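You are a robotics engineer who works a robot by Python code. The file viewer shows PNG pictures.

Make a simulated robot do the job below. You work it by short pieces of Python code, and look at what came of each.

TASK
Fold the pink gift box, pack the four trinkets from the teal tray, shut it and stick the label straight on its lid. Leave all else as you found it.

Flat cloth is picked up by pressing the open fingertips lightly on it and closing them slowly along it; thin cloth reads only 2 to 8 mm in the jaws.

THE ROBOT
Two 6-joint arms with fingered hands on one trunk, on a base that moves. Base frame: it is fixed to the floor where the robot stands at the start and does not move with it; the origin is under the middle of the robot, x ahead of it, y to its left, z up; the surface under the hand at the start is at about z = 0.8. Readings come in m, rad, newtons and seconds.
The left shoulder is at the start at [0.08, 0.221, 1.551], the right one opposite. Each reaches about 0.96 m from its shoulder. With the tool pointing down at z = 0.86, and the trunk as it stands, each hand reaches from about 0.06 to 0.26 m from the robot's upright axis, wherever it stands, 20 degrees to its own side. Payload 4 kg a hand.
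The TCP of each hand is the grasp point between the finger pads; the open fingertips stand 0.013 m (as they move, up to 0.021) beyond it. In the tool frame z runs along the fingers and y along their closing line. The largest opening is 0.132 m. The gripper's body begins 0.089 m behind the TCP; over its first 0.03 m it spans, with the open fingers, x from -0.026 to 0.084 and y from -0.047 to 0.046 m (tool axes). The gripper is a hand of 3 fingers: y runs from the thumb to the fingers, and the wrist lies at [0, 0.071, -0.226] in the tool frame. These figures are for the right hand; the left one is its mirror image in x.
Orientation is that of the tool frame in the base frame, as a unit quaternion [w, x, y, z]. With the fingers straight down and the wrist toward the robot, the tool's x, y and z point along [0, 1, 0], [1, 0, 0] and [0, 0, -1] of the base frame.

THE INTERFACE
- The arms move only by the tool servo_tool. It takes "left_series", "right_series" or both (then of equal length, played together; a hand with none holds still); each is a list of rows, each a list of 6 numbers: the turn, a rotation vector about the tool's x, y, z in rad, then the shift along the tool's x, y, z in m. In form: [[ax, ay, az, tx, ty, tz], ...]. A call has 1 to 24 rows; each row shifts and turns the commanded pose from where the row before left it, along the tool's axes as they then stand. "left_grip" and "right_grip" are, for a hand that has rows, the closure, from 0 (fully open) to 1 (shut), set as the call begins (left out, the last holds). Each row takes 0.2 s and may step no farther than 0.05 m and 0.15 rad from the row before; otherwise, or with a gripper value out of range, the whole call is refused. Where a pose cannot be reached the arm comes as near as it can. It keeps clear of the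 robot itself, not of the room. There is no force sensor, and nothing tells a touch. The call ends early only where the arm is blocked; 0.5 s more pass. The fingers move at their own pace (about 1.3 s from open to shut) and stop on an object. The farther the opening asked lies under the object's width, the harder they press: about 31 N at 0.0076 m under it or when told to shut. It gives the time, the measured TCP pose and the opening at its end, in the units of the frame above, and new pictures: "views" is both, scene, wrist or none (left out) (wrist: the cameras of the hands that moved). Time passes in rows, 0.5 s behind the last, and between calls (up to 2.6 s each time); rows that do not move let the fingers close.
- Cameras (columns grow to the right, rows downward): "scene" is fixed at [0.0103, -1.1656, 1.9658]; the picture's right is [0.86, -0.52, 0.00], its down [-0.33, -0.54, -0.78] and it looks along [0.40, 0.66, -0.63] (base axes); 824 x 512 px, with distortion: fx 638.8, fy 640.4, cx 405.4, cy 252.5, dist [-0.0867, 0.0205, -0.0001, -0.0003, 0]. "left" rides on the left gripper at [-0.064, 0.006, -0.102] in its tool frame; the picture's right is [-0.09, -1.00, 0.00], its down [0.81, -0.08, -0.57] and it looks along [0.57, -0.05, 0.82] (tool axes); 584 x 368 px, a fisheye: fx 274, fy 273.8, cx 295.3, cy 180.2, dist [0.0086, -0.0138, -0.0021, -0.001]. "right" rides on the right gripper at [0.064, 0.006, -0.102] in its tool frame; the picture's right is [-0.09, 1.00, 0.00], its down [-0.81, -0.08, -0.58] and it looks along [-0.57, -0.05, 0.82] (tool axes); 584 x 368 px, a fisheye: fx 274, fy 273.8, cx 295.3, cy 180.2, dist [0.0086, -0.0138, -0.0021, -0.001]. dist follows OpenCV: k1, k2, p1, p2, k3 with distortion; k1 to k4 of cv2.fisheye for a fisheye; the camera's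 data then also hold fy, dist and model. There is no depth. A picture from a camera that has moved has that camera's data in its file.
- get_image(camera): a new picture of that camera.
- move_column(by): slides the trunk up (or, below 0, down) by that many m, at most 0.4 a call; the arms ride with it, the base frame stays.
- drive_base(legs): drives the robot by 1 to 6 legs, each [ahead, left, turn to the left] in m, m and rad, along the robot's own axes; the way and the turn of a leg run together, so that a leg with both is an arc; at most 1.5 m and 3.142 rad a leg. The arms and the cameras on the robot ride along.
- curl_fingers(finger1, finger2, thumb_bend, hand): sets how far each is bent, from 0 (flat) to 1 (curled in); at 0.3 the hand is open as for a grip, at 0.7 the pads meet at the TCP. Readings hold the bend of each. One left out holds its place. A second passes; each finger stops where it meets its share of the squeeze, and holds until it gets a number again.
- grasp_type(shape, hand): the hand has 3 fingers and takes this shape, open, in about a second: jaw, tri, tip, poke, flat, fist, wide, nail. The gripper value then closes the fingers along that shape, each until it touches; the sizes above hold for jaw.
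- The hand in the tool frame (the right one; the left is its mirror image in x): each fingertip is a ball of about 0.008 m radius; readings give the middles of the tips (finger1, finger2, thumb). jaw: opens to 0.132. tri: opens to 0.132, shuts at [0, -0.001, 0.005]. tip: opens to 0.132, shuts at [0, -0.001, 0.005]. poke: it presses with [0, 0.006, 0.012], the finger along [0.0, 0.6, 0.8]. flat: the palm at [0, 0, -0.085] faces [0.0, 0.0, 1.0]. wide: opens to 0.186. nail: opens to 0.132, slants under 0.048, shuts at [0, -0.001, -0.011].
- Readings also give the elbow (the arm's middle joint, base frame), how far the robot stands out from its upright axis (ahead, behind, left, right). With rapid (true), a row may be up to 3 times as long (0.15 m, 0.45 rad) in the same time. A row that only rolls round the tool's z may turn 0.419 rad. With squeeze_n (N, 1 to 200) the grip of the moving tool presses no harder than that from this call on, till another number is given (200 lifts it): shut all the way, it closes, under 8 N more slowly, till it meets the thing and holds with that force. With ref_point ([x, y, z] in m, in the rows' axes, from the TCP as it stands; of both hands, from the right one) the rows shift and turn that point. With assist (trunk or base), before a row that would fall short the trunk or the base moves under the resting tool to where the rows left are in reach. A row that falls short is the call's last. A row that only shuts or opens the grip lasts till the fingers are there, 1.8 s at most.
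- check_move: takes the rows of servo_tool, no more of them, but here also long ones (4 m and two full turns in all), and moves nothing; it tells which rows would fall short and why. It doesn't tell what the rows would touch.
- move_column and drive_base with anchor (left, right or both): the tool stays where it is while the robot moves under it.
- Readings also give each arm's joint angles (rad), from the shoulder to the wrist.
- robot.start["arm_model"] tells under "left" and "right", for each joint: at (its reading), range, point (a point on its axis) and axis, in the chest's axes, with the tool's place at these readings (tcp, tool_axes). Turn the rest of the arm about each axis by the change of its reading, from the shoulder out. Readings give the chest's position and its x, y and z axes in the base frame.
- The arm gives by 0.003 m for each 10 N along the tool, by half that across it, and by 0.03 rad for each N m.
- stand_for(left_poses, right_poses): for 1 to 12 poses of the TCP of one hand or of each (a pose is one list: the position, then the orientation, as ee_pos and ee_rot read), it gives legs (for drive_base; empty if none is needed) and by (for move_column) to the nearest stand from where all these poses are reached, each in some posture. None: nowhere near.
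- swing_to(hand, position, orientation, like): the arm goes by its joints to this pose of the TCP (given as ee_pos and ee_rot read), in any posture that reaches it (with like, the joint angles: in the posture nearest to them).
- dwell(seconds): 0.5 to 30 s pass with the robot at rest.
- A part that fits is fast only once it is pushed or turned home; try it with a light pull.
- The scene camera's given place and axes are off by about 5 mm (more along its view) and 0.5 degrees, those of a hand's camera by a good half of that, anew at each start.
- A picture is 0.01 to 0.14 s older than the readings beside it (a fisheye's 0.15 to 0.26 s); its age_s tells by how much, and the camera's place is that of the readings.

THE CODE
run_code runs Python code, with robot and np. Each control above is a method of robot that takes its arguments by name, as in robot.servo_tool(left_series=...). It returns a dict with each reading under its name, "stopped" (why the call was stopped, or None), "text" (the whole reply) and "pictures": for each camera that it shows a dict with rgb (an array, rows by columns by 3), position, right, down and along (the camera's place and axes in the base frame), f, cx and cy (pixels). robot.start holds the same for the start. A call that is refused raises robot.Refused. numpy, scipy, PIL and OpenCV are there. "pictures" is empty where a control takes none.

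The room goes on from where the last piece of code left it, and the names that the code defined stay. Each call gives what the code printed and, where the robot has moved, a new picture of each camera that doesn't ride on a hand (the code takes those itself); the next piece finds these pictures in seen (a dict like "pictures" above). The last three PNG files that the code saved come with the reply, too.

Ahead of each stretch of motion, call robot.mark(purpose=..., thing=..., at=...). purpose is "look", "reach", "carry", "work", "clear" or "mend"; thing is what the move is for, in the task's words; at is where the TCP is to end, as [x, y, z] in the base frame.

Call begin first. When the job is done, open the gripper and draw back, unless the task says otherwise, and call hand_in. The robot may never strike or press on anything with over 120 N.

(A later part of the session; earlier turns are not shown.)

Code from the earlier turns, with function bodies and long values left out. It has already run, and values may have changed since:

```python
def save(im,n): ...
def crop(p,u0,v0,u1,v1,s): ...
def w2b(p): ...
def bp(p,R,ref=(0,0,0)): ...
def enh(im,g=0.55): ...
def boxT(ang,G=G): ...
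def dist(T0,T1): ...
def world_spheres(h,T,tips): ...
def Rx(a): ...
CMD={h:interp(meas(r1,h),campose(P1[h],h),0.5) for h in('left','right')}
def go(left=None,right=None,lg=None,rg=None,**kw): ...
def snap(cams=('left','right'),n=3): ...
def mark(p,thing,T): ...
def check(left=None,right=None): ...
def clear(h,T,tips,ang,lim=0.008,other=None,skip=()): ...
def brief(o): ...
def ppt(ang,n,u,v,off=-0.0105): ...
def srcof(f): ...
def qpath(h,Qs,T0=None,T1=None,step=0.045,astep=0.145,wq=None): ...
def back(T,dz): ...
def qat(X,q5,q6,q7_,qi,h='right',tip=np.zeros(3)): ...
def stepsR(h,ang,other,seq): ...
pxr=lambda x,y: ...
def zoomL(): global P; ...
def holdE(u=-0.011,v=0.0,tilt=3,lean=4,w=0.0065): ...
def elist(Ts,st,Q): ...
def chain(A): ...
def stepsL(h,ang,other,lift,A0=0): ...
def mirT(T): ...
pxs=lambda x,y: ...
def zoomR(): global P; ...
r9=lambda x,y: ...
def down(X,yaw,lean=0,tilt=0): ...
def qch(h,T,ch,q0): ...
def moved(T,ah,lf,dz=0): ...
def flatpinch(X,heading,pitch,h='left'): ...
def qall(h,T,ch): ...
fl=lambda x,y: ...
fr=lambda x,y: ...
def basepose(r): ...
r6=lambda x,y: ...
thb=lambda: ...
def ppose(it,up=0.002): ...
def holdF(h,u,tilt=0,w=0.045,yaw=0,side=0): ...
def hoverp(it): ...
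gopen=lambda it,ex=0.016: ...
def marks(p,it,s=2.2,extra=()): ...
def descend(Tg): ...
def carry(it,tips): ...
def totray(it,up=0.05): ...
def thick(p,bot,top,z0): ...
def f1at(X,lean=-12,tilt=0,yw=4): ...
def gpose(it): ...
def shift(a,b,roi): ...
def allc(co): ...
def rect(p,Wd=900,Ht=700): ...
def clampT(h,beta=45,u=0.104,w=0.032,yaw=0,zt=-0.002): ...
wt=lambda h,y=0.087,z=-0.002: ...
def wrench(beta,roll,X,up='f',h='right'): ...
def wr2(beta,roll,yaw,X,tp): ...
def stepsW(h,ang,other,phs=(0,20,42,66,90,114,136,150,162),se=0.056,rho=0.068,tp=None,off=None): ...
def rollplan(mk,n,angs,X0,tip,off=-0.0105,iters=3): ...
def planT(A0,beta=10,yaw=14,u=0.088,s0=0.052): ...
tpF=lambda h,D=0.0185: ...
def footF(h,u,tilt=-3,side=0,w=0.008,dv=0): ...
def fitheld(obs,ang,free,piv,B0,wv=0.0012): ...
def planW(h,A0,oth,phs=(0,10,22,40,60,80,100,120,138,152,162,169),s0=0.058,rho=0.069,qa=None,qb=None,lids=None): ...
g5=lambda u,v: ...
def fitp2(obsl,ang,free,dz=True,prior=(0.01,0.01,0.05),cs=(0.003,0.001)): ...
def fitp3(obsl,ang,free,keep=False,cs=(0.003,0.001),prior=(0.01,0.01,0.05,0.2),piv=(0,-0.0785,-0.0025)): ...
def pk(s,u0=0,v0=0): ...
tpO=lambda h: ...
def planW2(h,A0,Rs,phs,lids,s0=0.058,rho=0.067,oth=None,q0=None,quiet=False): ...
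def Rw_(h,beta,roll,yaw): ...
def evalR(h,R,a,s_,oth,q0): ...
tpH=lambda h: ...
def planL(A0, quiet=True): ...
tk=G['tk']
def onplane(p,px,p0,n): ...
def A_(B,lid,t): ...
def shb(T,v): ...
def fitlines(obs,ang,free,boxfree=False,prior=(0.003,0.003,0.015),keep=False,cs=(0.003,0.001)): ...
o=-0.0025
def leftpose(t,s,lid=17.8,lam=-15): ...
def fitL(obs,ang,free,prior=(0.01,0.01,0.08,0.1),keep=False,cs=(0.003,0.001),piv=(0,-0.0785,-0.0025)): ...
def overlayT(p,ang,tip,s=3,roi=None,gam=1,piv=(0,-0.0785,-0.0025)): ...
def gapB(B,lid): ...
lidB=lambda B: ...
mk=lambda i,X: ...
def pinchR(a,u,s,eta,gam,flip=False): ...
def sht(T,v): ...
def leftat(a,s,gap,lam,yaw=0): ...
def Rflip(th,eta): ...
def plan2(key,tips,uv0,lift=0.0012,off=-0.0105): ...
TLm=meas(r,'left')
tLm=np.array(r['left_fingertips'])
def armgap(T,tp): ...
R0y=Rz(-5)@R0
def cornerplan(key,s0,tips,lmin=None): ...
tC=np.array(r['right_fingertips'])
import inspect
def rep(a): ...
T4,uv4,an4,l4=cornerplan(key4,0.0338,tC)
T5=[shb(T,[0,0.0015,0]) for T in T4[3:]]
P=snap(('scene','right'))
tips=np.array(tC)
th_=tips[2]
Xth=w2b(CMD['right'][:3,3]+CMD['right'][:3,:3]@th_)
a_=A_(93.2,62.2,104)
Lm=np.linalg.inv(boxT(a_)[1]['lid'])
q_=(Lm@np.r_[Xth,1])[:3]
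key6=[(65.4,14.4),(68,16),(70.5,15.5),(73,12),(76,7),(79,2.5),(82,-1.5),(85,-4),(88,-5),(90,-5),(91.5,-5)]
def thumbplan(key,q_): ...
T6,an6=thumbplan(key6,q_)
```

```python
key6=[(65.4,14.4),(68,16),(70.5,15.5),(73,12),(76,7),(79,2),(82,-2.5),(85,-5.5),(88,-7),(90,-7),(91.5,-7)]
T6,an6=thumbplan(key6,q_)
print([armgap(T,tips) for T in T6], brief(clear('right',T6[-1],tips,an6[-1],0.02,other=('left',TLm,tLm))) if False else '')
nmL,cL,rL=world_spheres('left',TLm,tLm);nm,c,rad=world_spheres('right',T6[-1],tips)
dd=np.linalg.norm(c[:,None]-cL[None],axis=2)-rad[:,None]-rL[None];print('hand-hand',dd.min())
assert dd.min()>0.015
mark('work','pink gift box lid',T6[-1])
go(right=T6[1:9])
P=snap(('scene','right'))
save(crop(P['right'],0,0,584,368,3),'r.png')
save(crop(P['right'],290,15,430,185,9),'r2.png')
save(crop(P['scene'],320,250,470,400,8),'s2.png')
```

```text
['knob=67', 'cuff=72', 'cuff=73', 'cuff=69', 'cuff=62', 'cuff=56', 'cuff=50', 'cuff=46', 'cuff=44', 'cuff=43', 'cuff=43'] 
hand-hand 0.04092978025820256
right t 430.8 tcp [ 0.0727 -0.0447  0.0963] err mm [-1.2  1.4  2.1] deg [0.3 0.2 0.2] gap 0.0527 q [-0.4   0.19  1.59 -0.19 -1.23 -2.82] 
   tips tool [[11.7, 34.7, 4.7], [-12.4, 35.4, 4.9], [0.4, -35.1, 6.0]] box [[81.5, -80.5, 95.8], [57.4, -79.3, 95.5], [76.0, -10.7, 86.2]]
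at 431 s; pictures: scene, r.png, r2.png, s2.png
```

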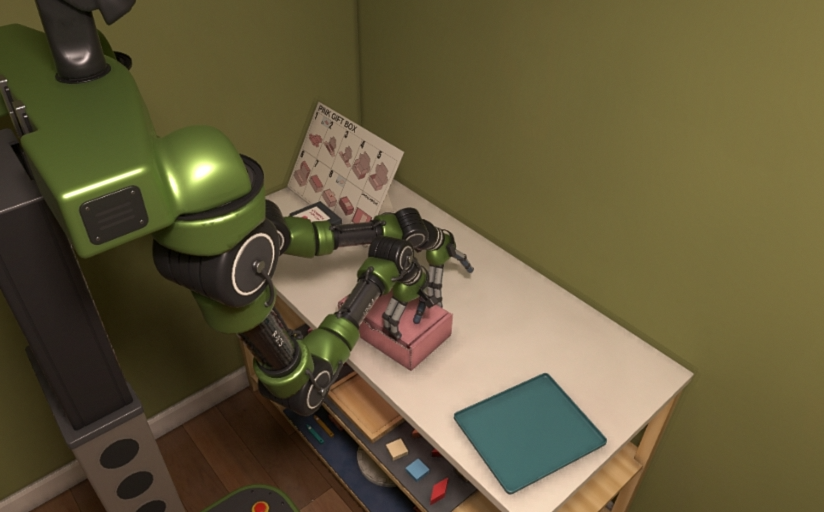

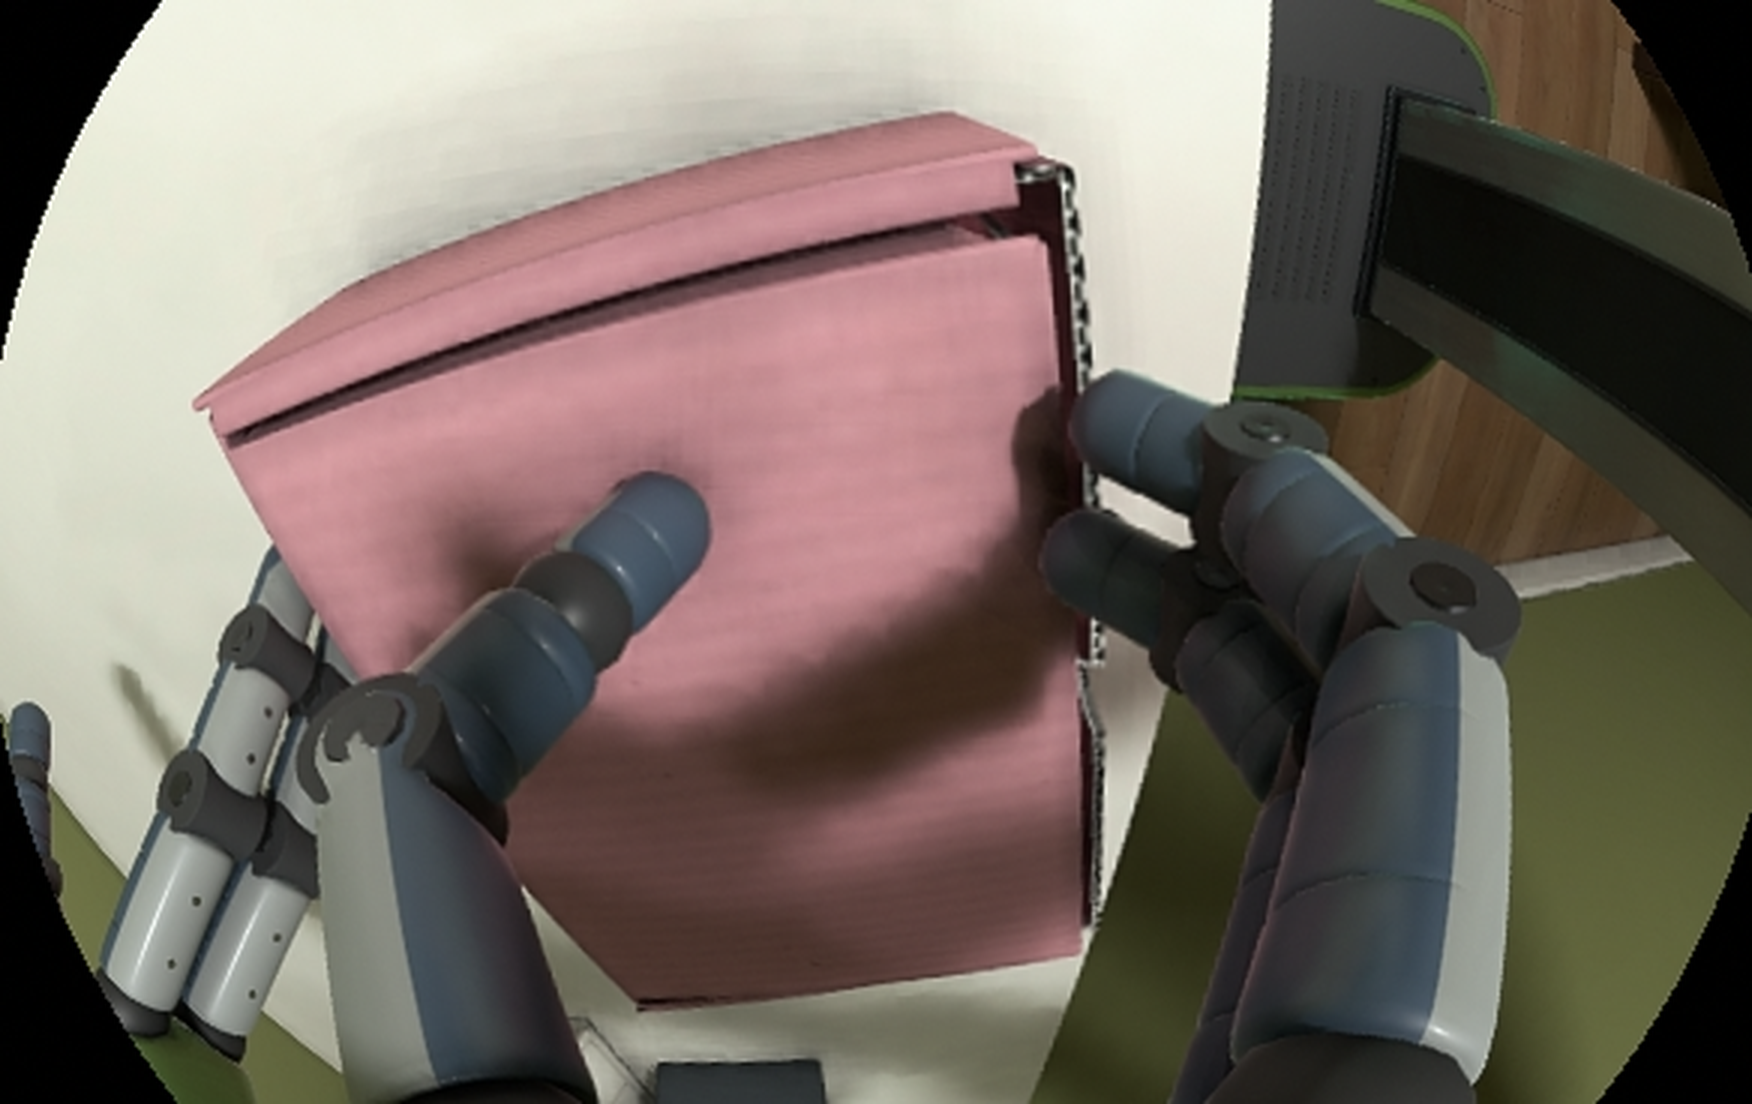

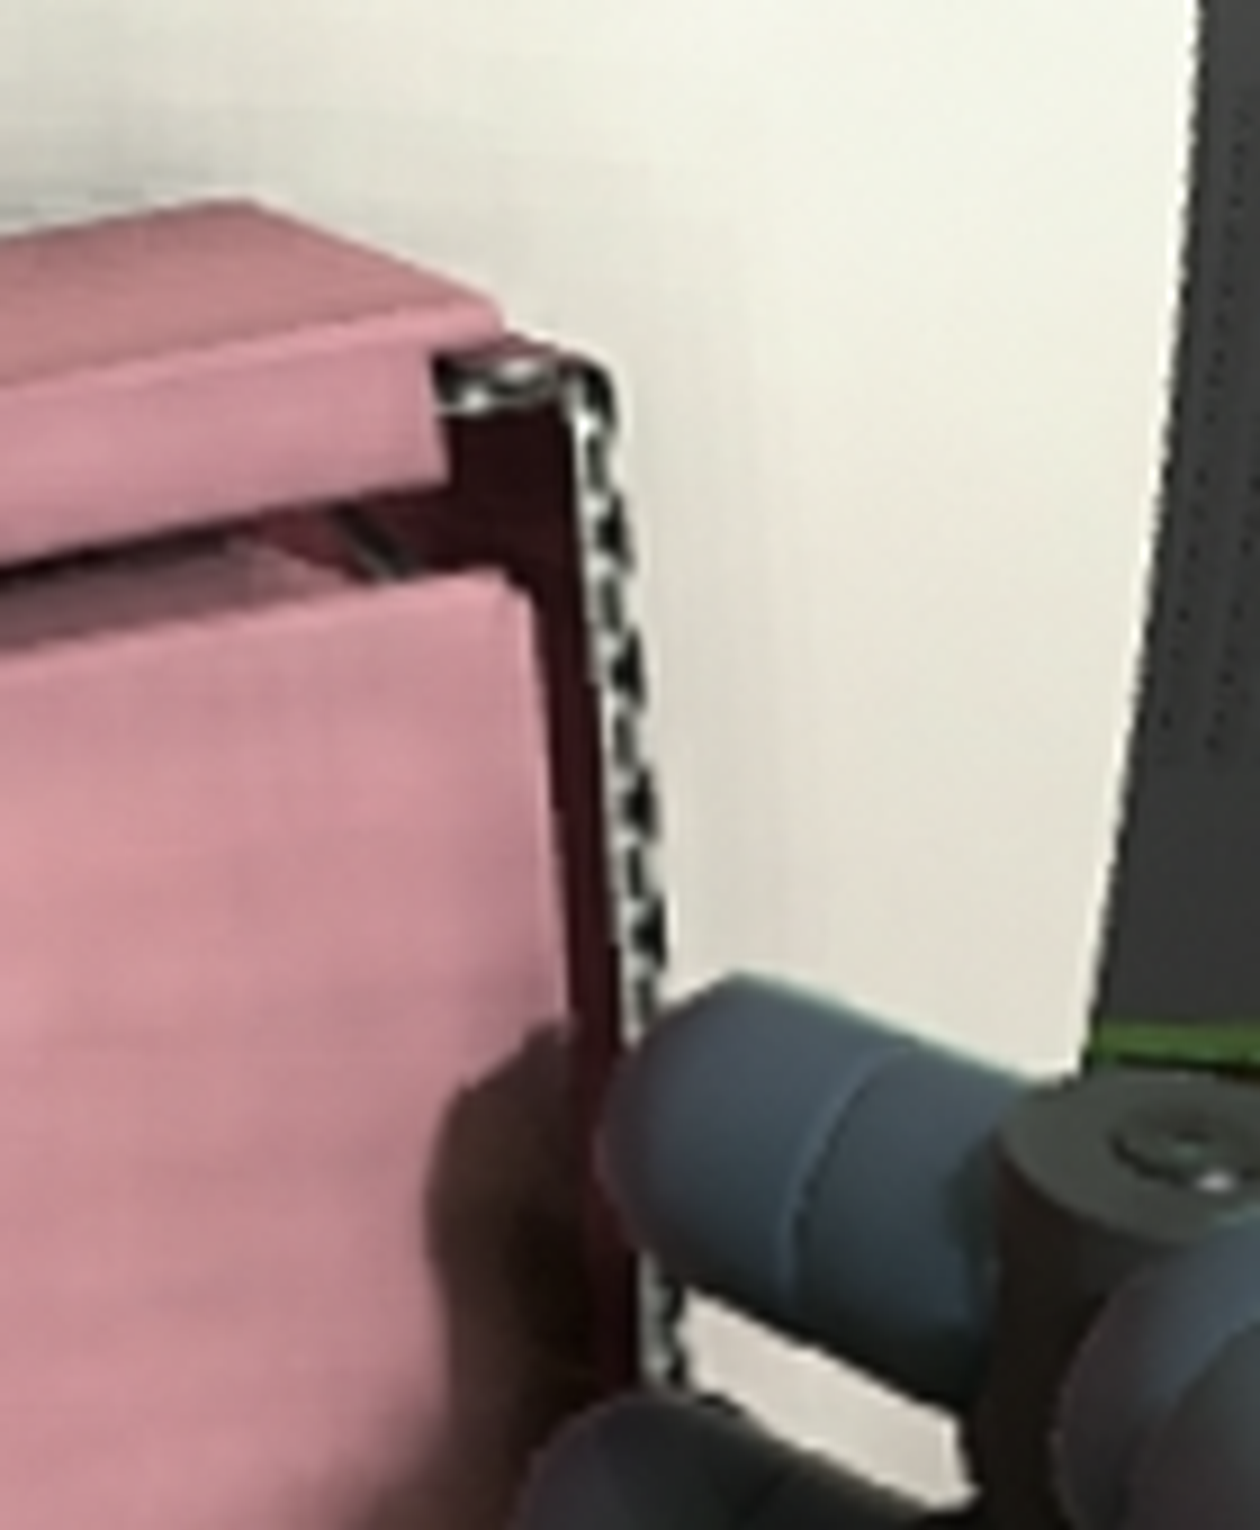

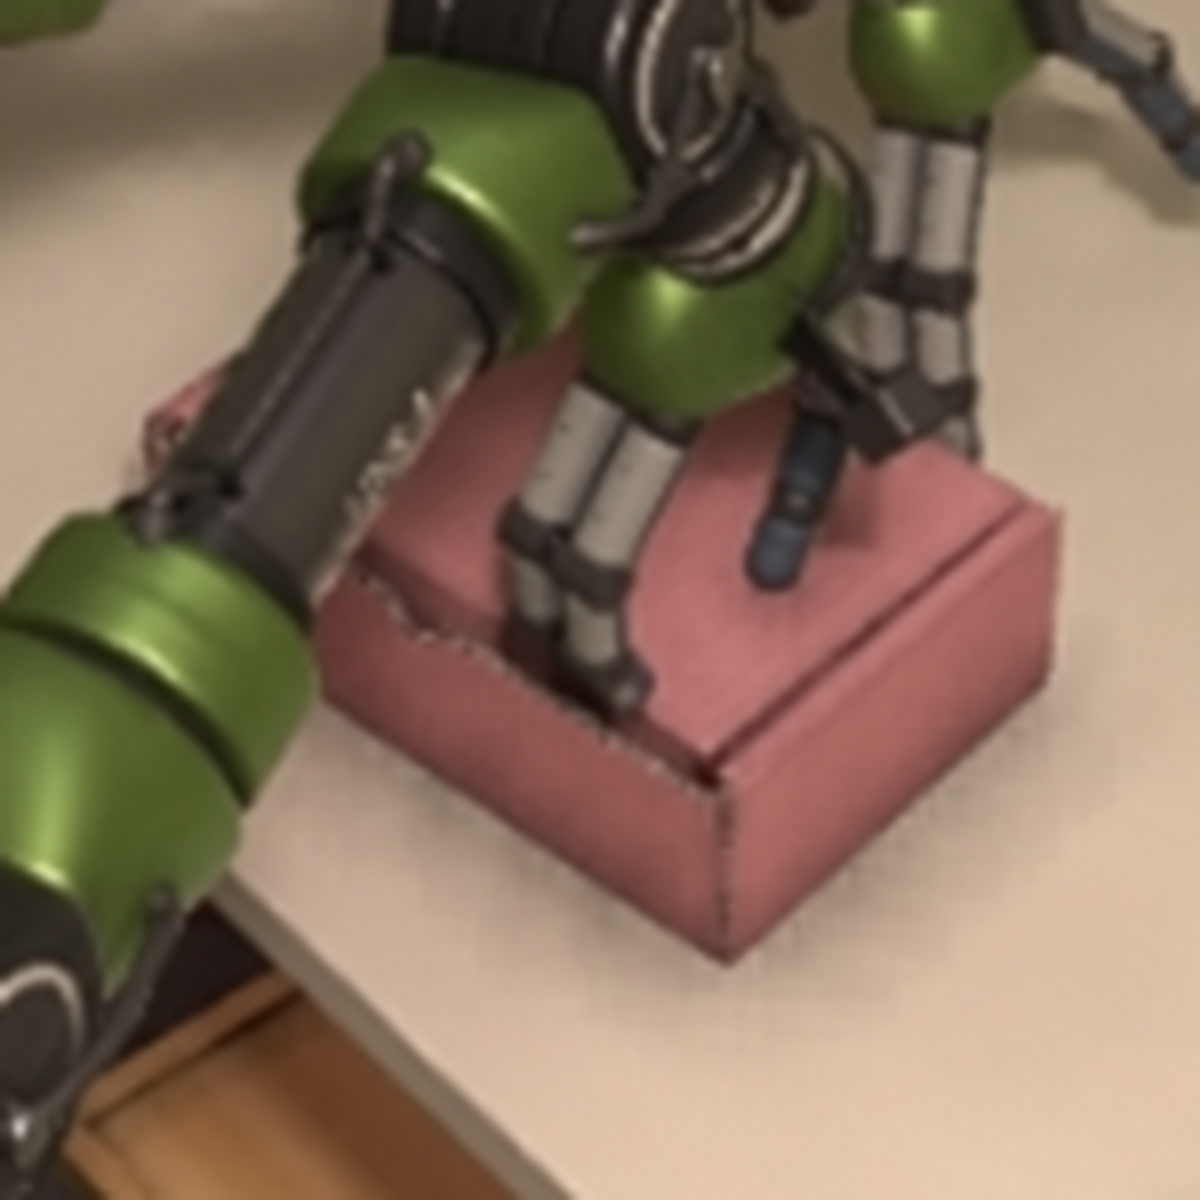

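```python
Tp=shb(T6[10],[0,0,-0.001])
go(right=[T6[9],T6[10],Tp])
P=snap(('scene','right'))
save(crop(P['right'],0,0,584,368,3),'r.png')
save(crop(P['right'],290,15,430,185,9),'r2.png')
save(crop(P['scene'],320,250,470,400,8),'s2.png')
```

```text
right t 431.8 tcp [ 0.0731 -0.0452  0.091 ] err mm [-0.8  1.1  2.9] deg [0.7 0.2 0.3] gap 0.0535 q [-0.4   0.19  1.58 -0.19 -1.21 -2.81] 
   tips tool [[11.7, 34.7, 4.7], [-12.4, 35.4, 4.9], [-0.1, -34.9, 3.5]] box [[81.9, -81.1, 90.2], [57.8, -79.8, 89.9], [75.8, -11.0, 83.7]]
at 432 s; pictures: scene, r.png, r2.png, s2.png
```

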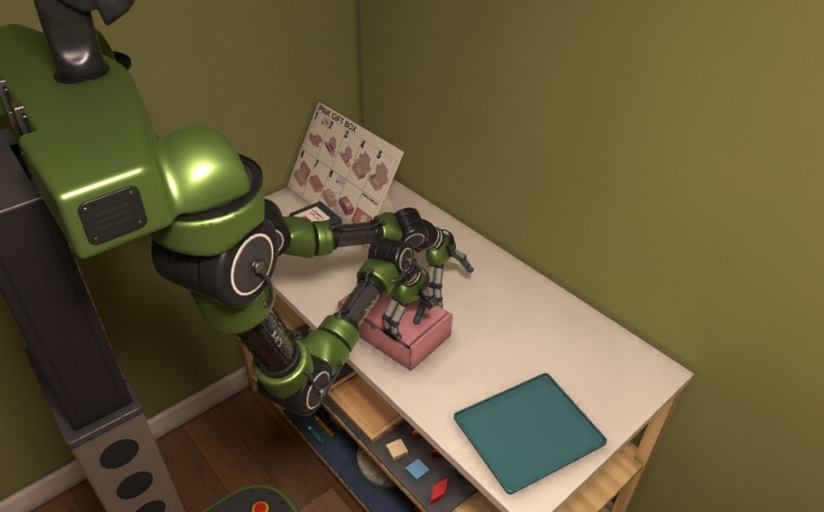

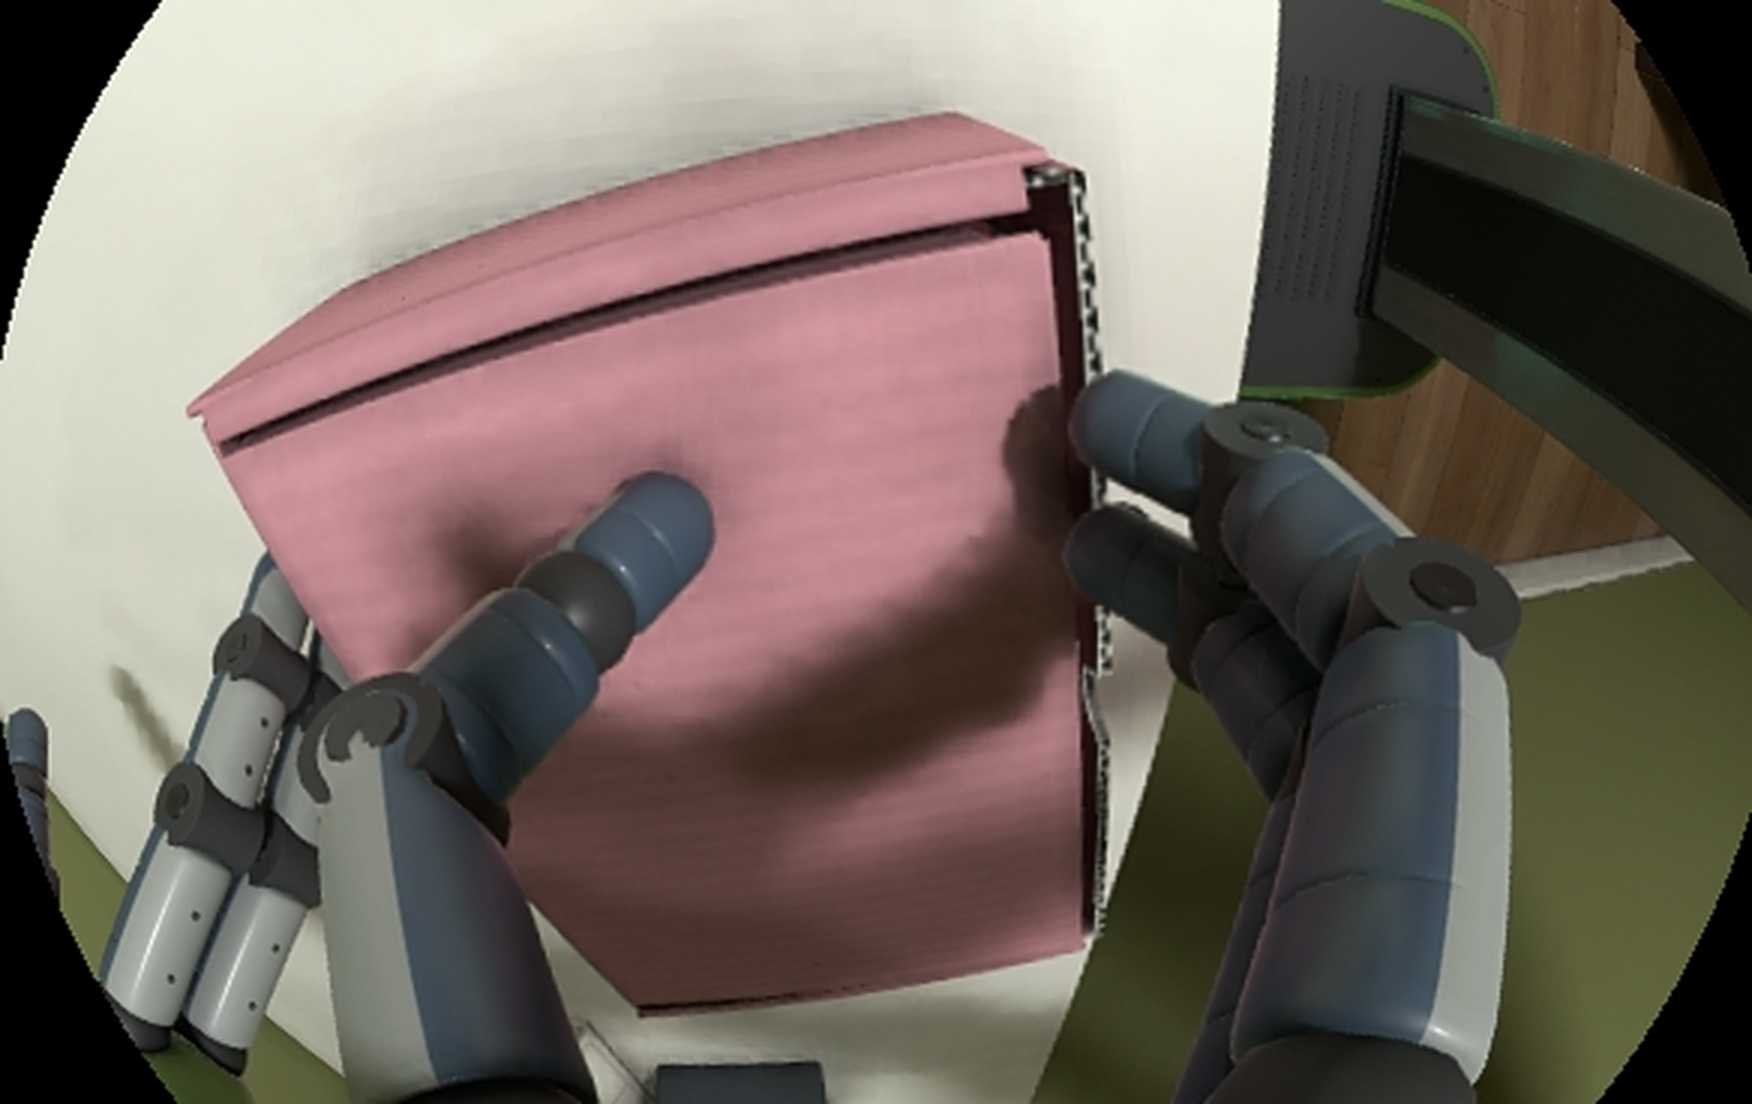

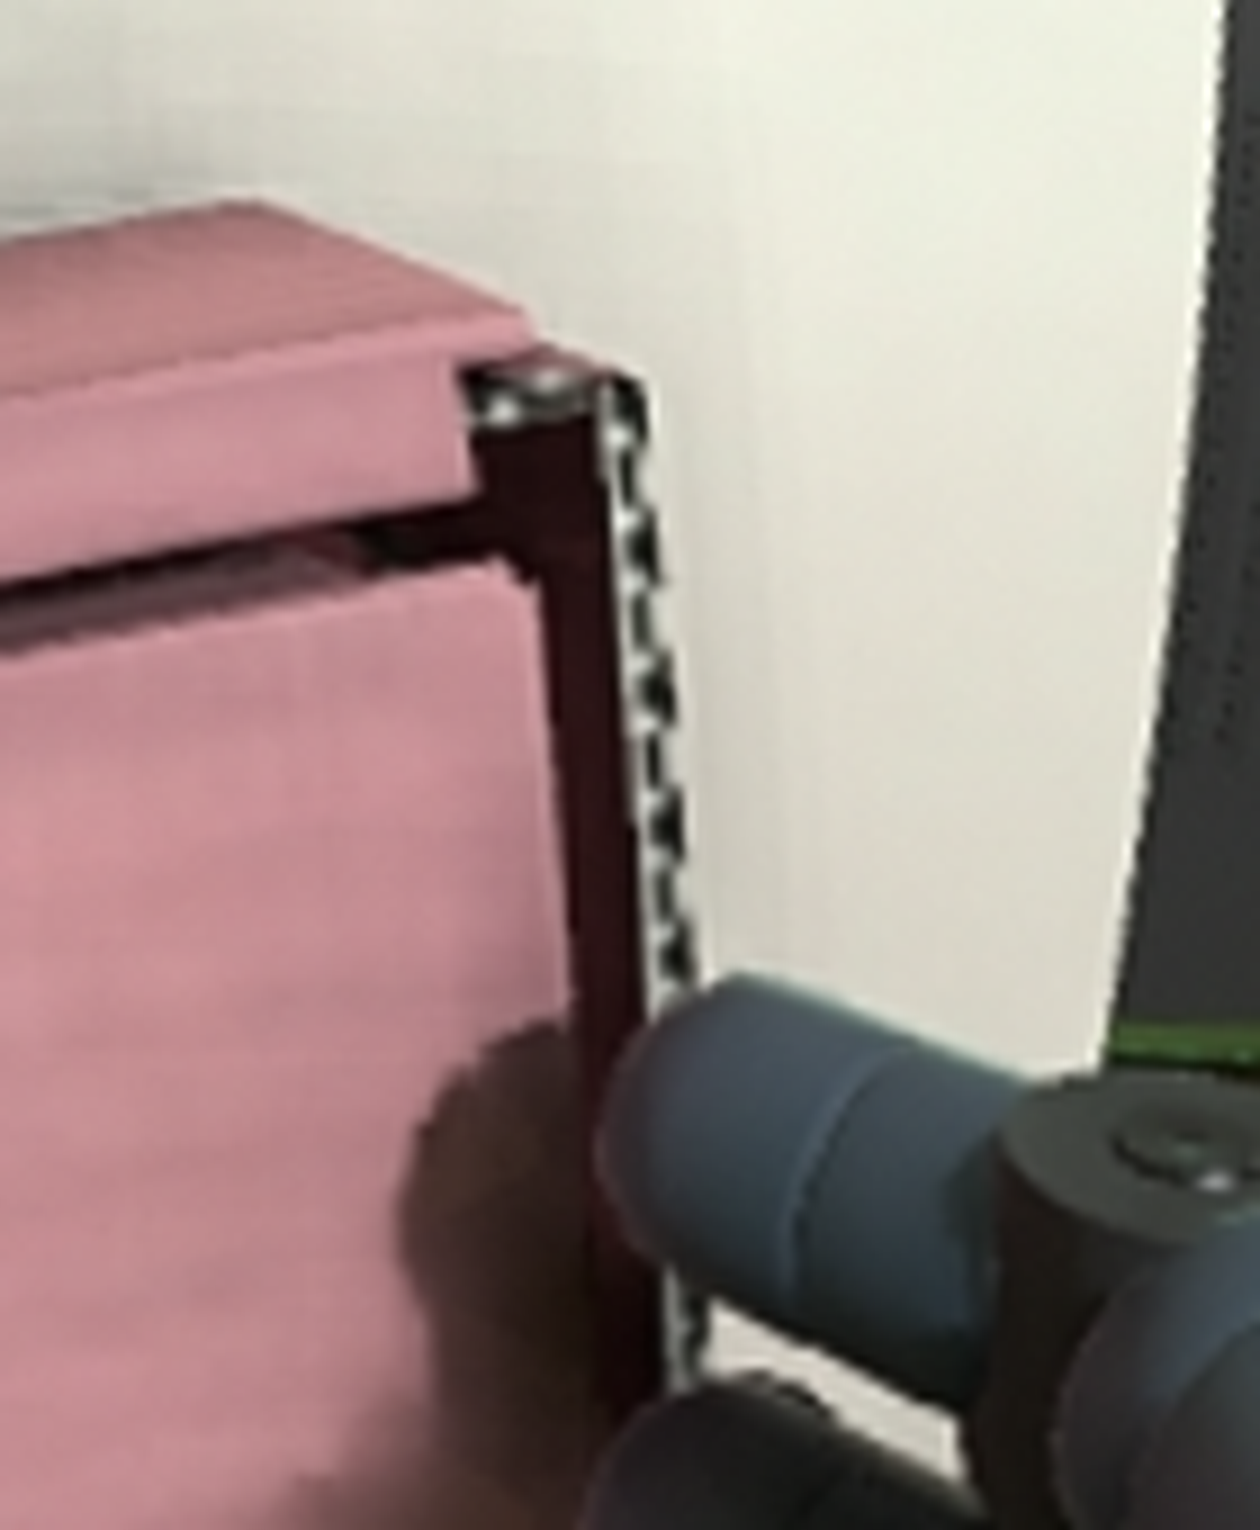

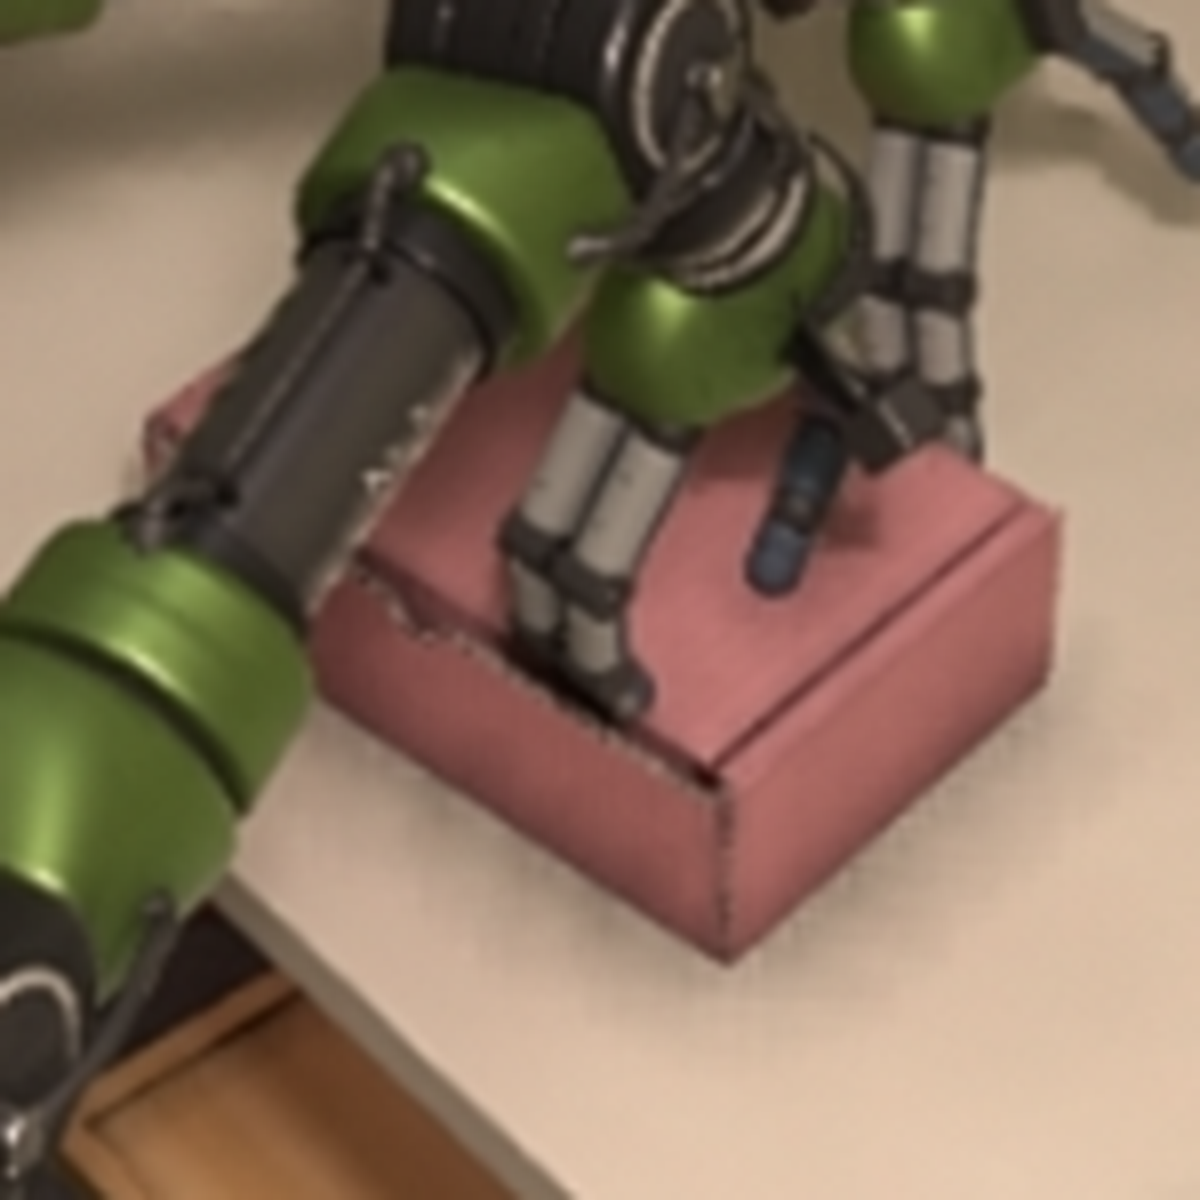

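```python
pr=P['right'];ps=P['scene']
save(enh(crop(pr,195,290,385,350,9),0.7),'r.png')
save(crop(pr,50,115,130,185,14),'r2.png')
an=A_(93.2,86.5,89)
save(overlayT(pr,an,0,s=3),'r3.png')
```

```text
at 432 s; pictures: r.png, r2.png, r3.png
```

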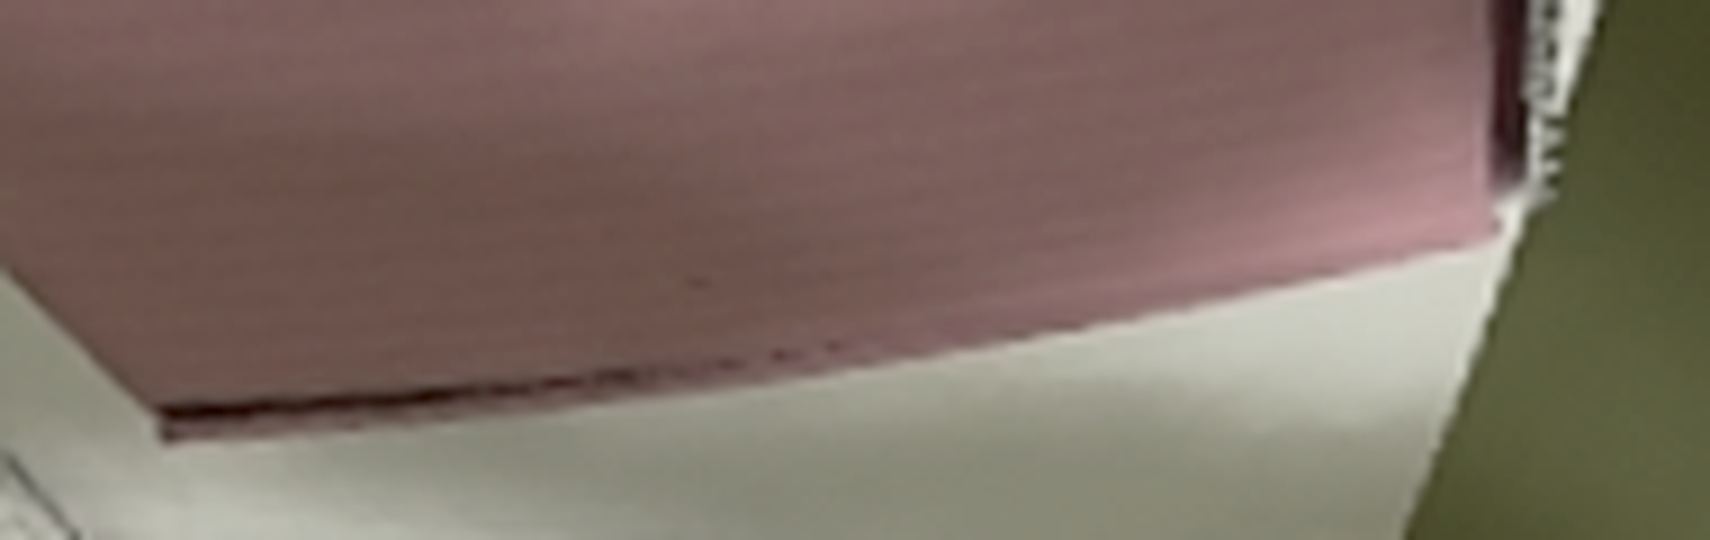

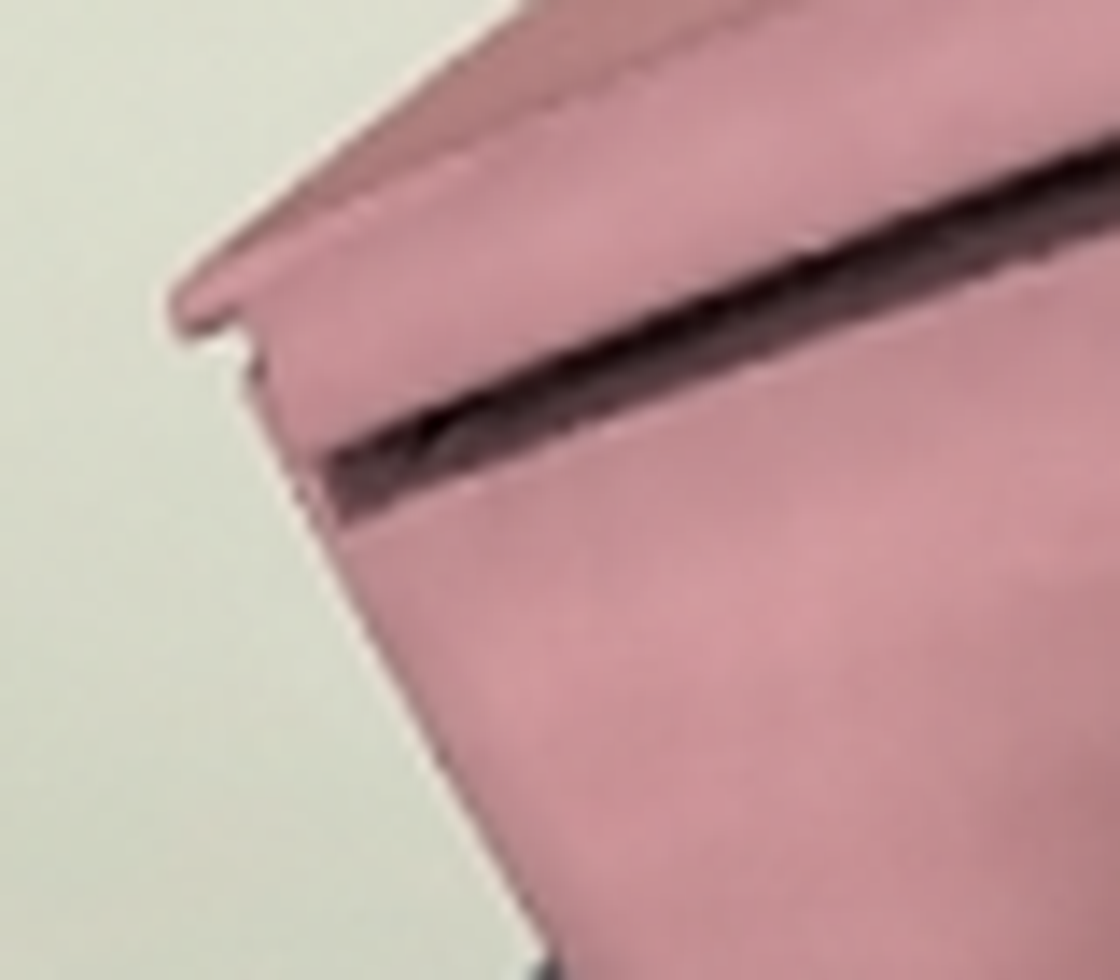

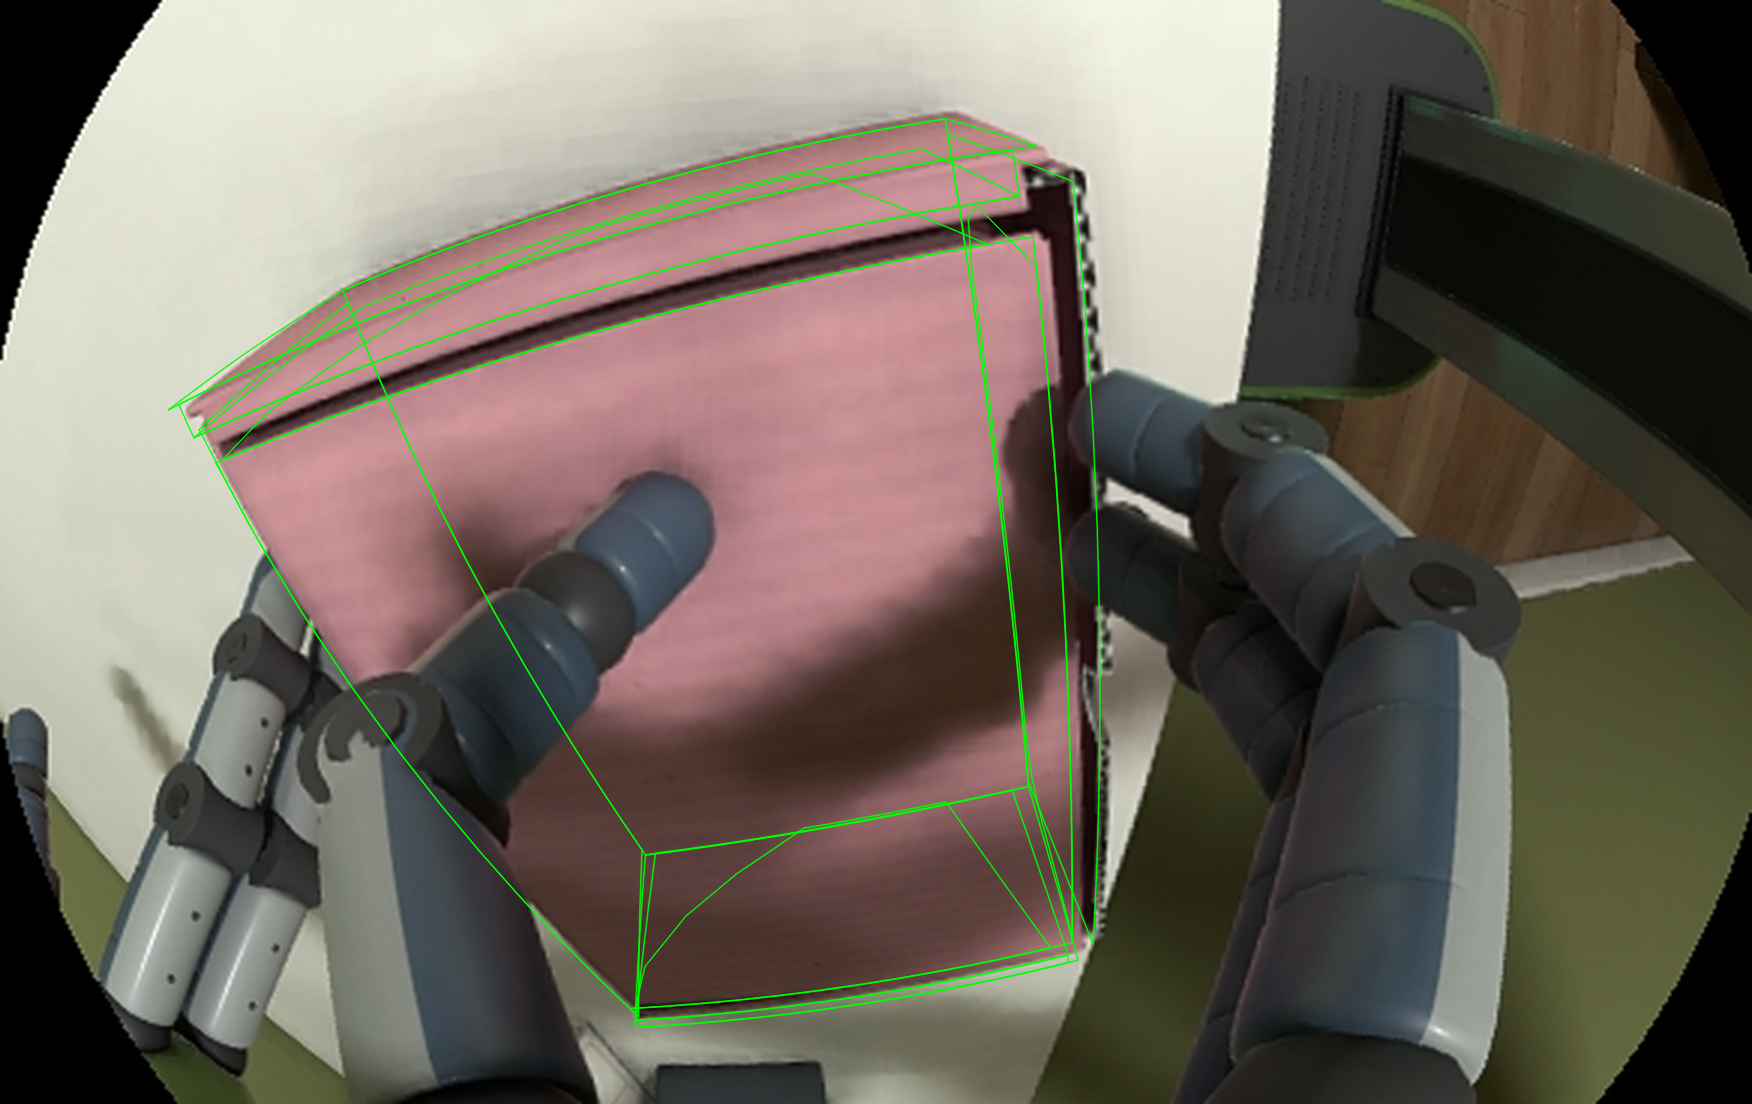

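```python
P0=P
Xt=w2b(Tp[:3,3]+Tp[:3,:3]@th_)
Tq=[bp(Xt+[0,0,-0.002],Rx(-7.5)@R0y,th_),bp(Xt+[0,0,-0.004],Rx(-8)@R0y,th_)]
go(right=Tq)
P=snap(('scene','right'));pr=P['right']
save(enh(crop(pr,195,290,385,350,9),0.7),'r.png')
save(crop(P['right'],290,15,430,185,9),'r2.png')
save(crop(P['scene'],320,250,470,400,8),'s2.png')
```

```text
right t 432.9 tcp [ 0.0731 -0.0448  0.0911] err mm [-0.8  1.4  6.4] deg [1.4 0.2 0.2] gap 0.0533 q [-0.4   0.2   1.57 -0.19 -1.21 -2.82] 
   tips tool [[11.7, 34.7, 4.7], [-12.4, 35.4, 4.9], [-0.3, -33.6, 3.9]] box [[81.9, -80.7, 90.5], [57.8, -79.4, 90.2], [75.6, -12.0, 83.4]]
at 433 s; pictures: scene, r.png, r2.png, s2.png
```

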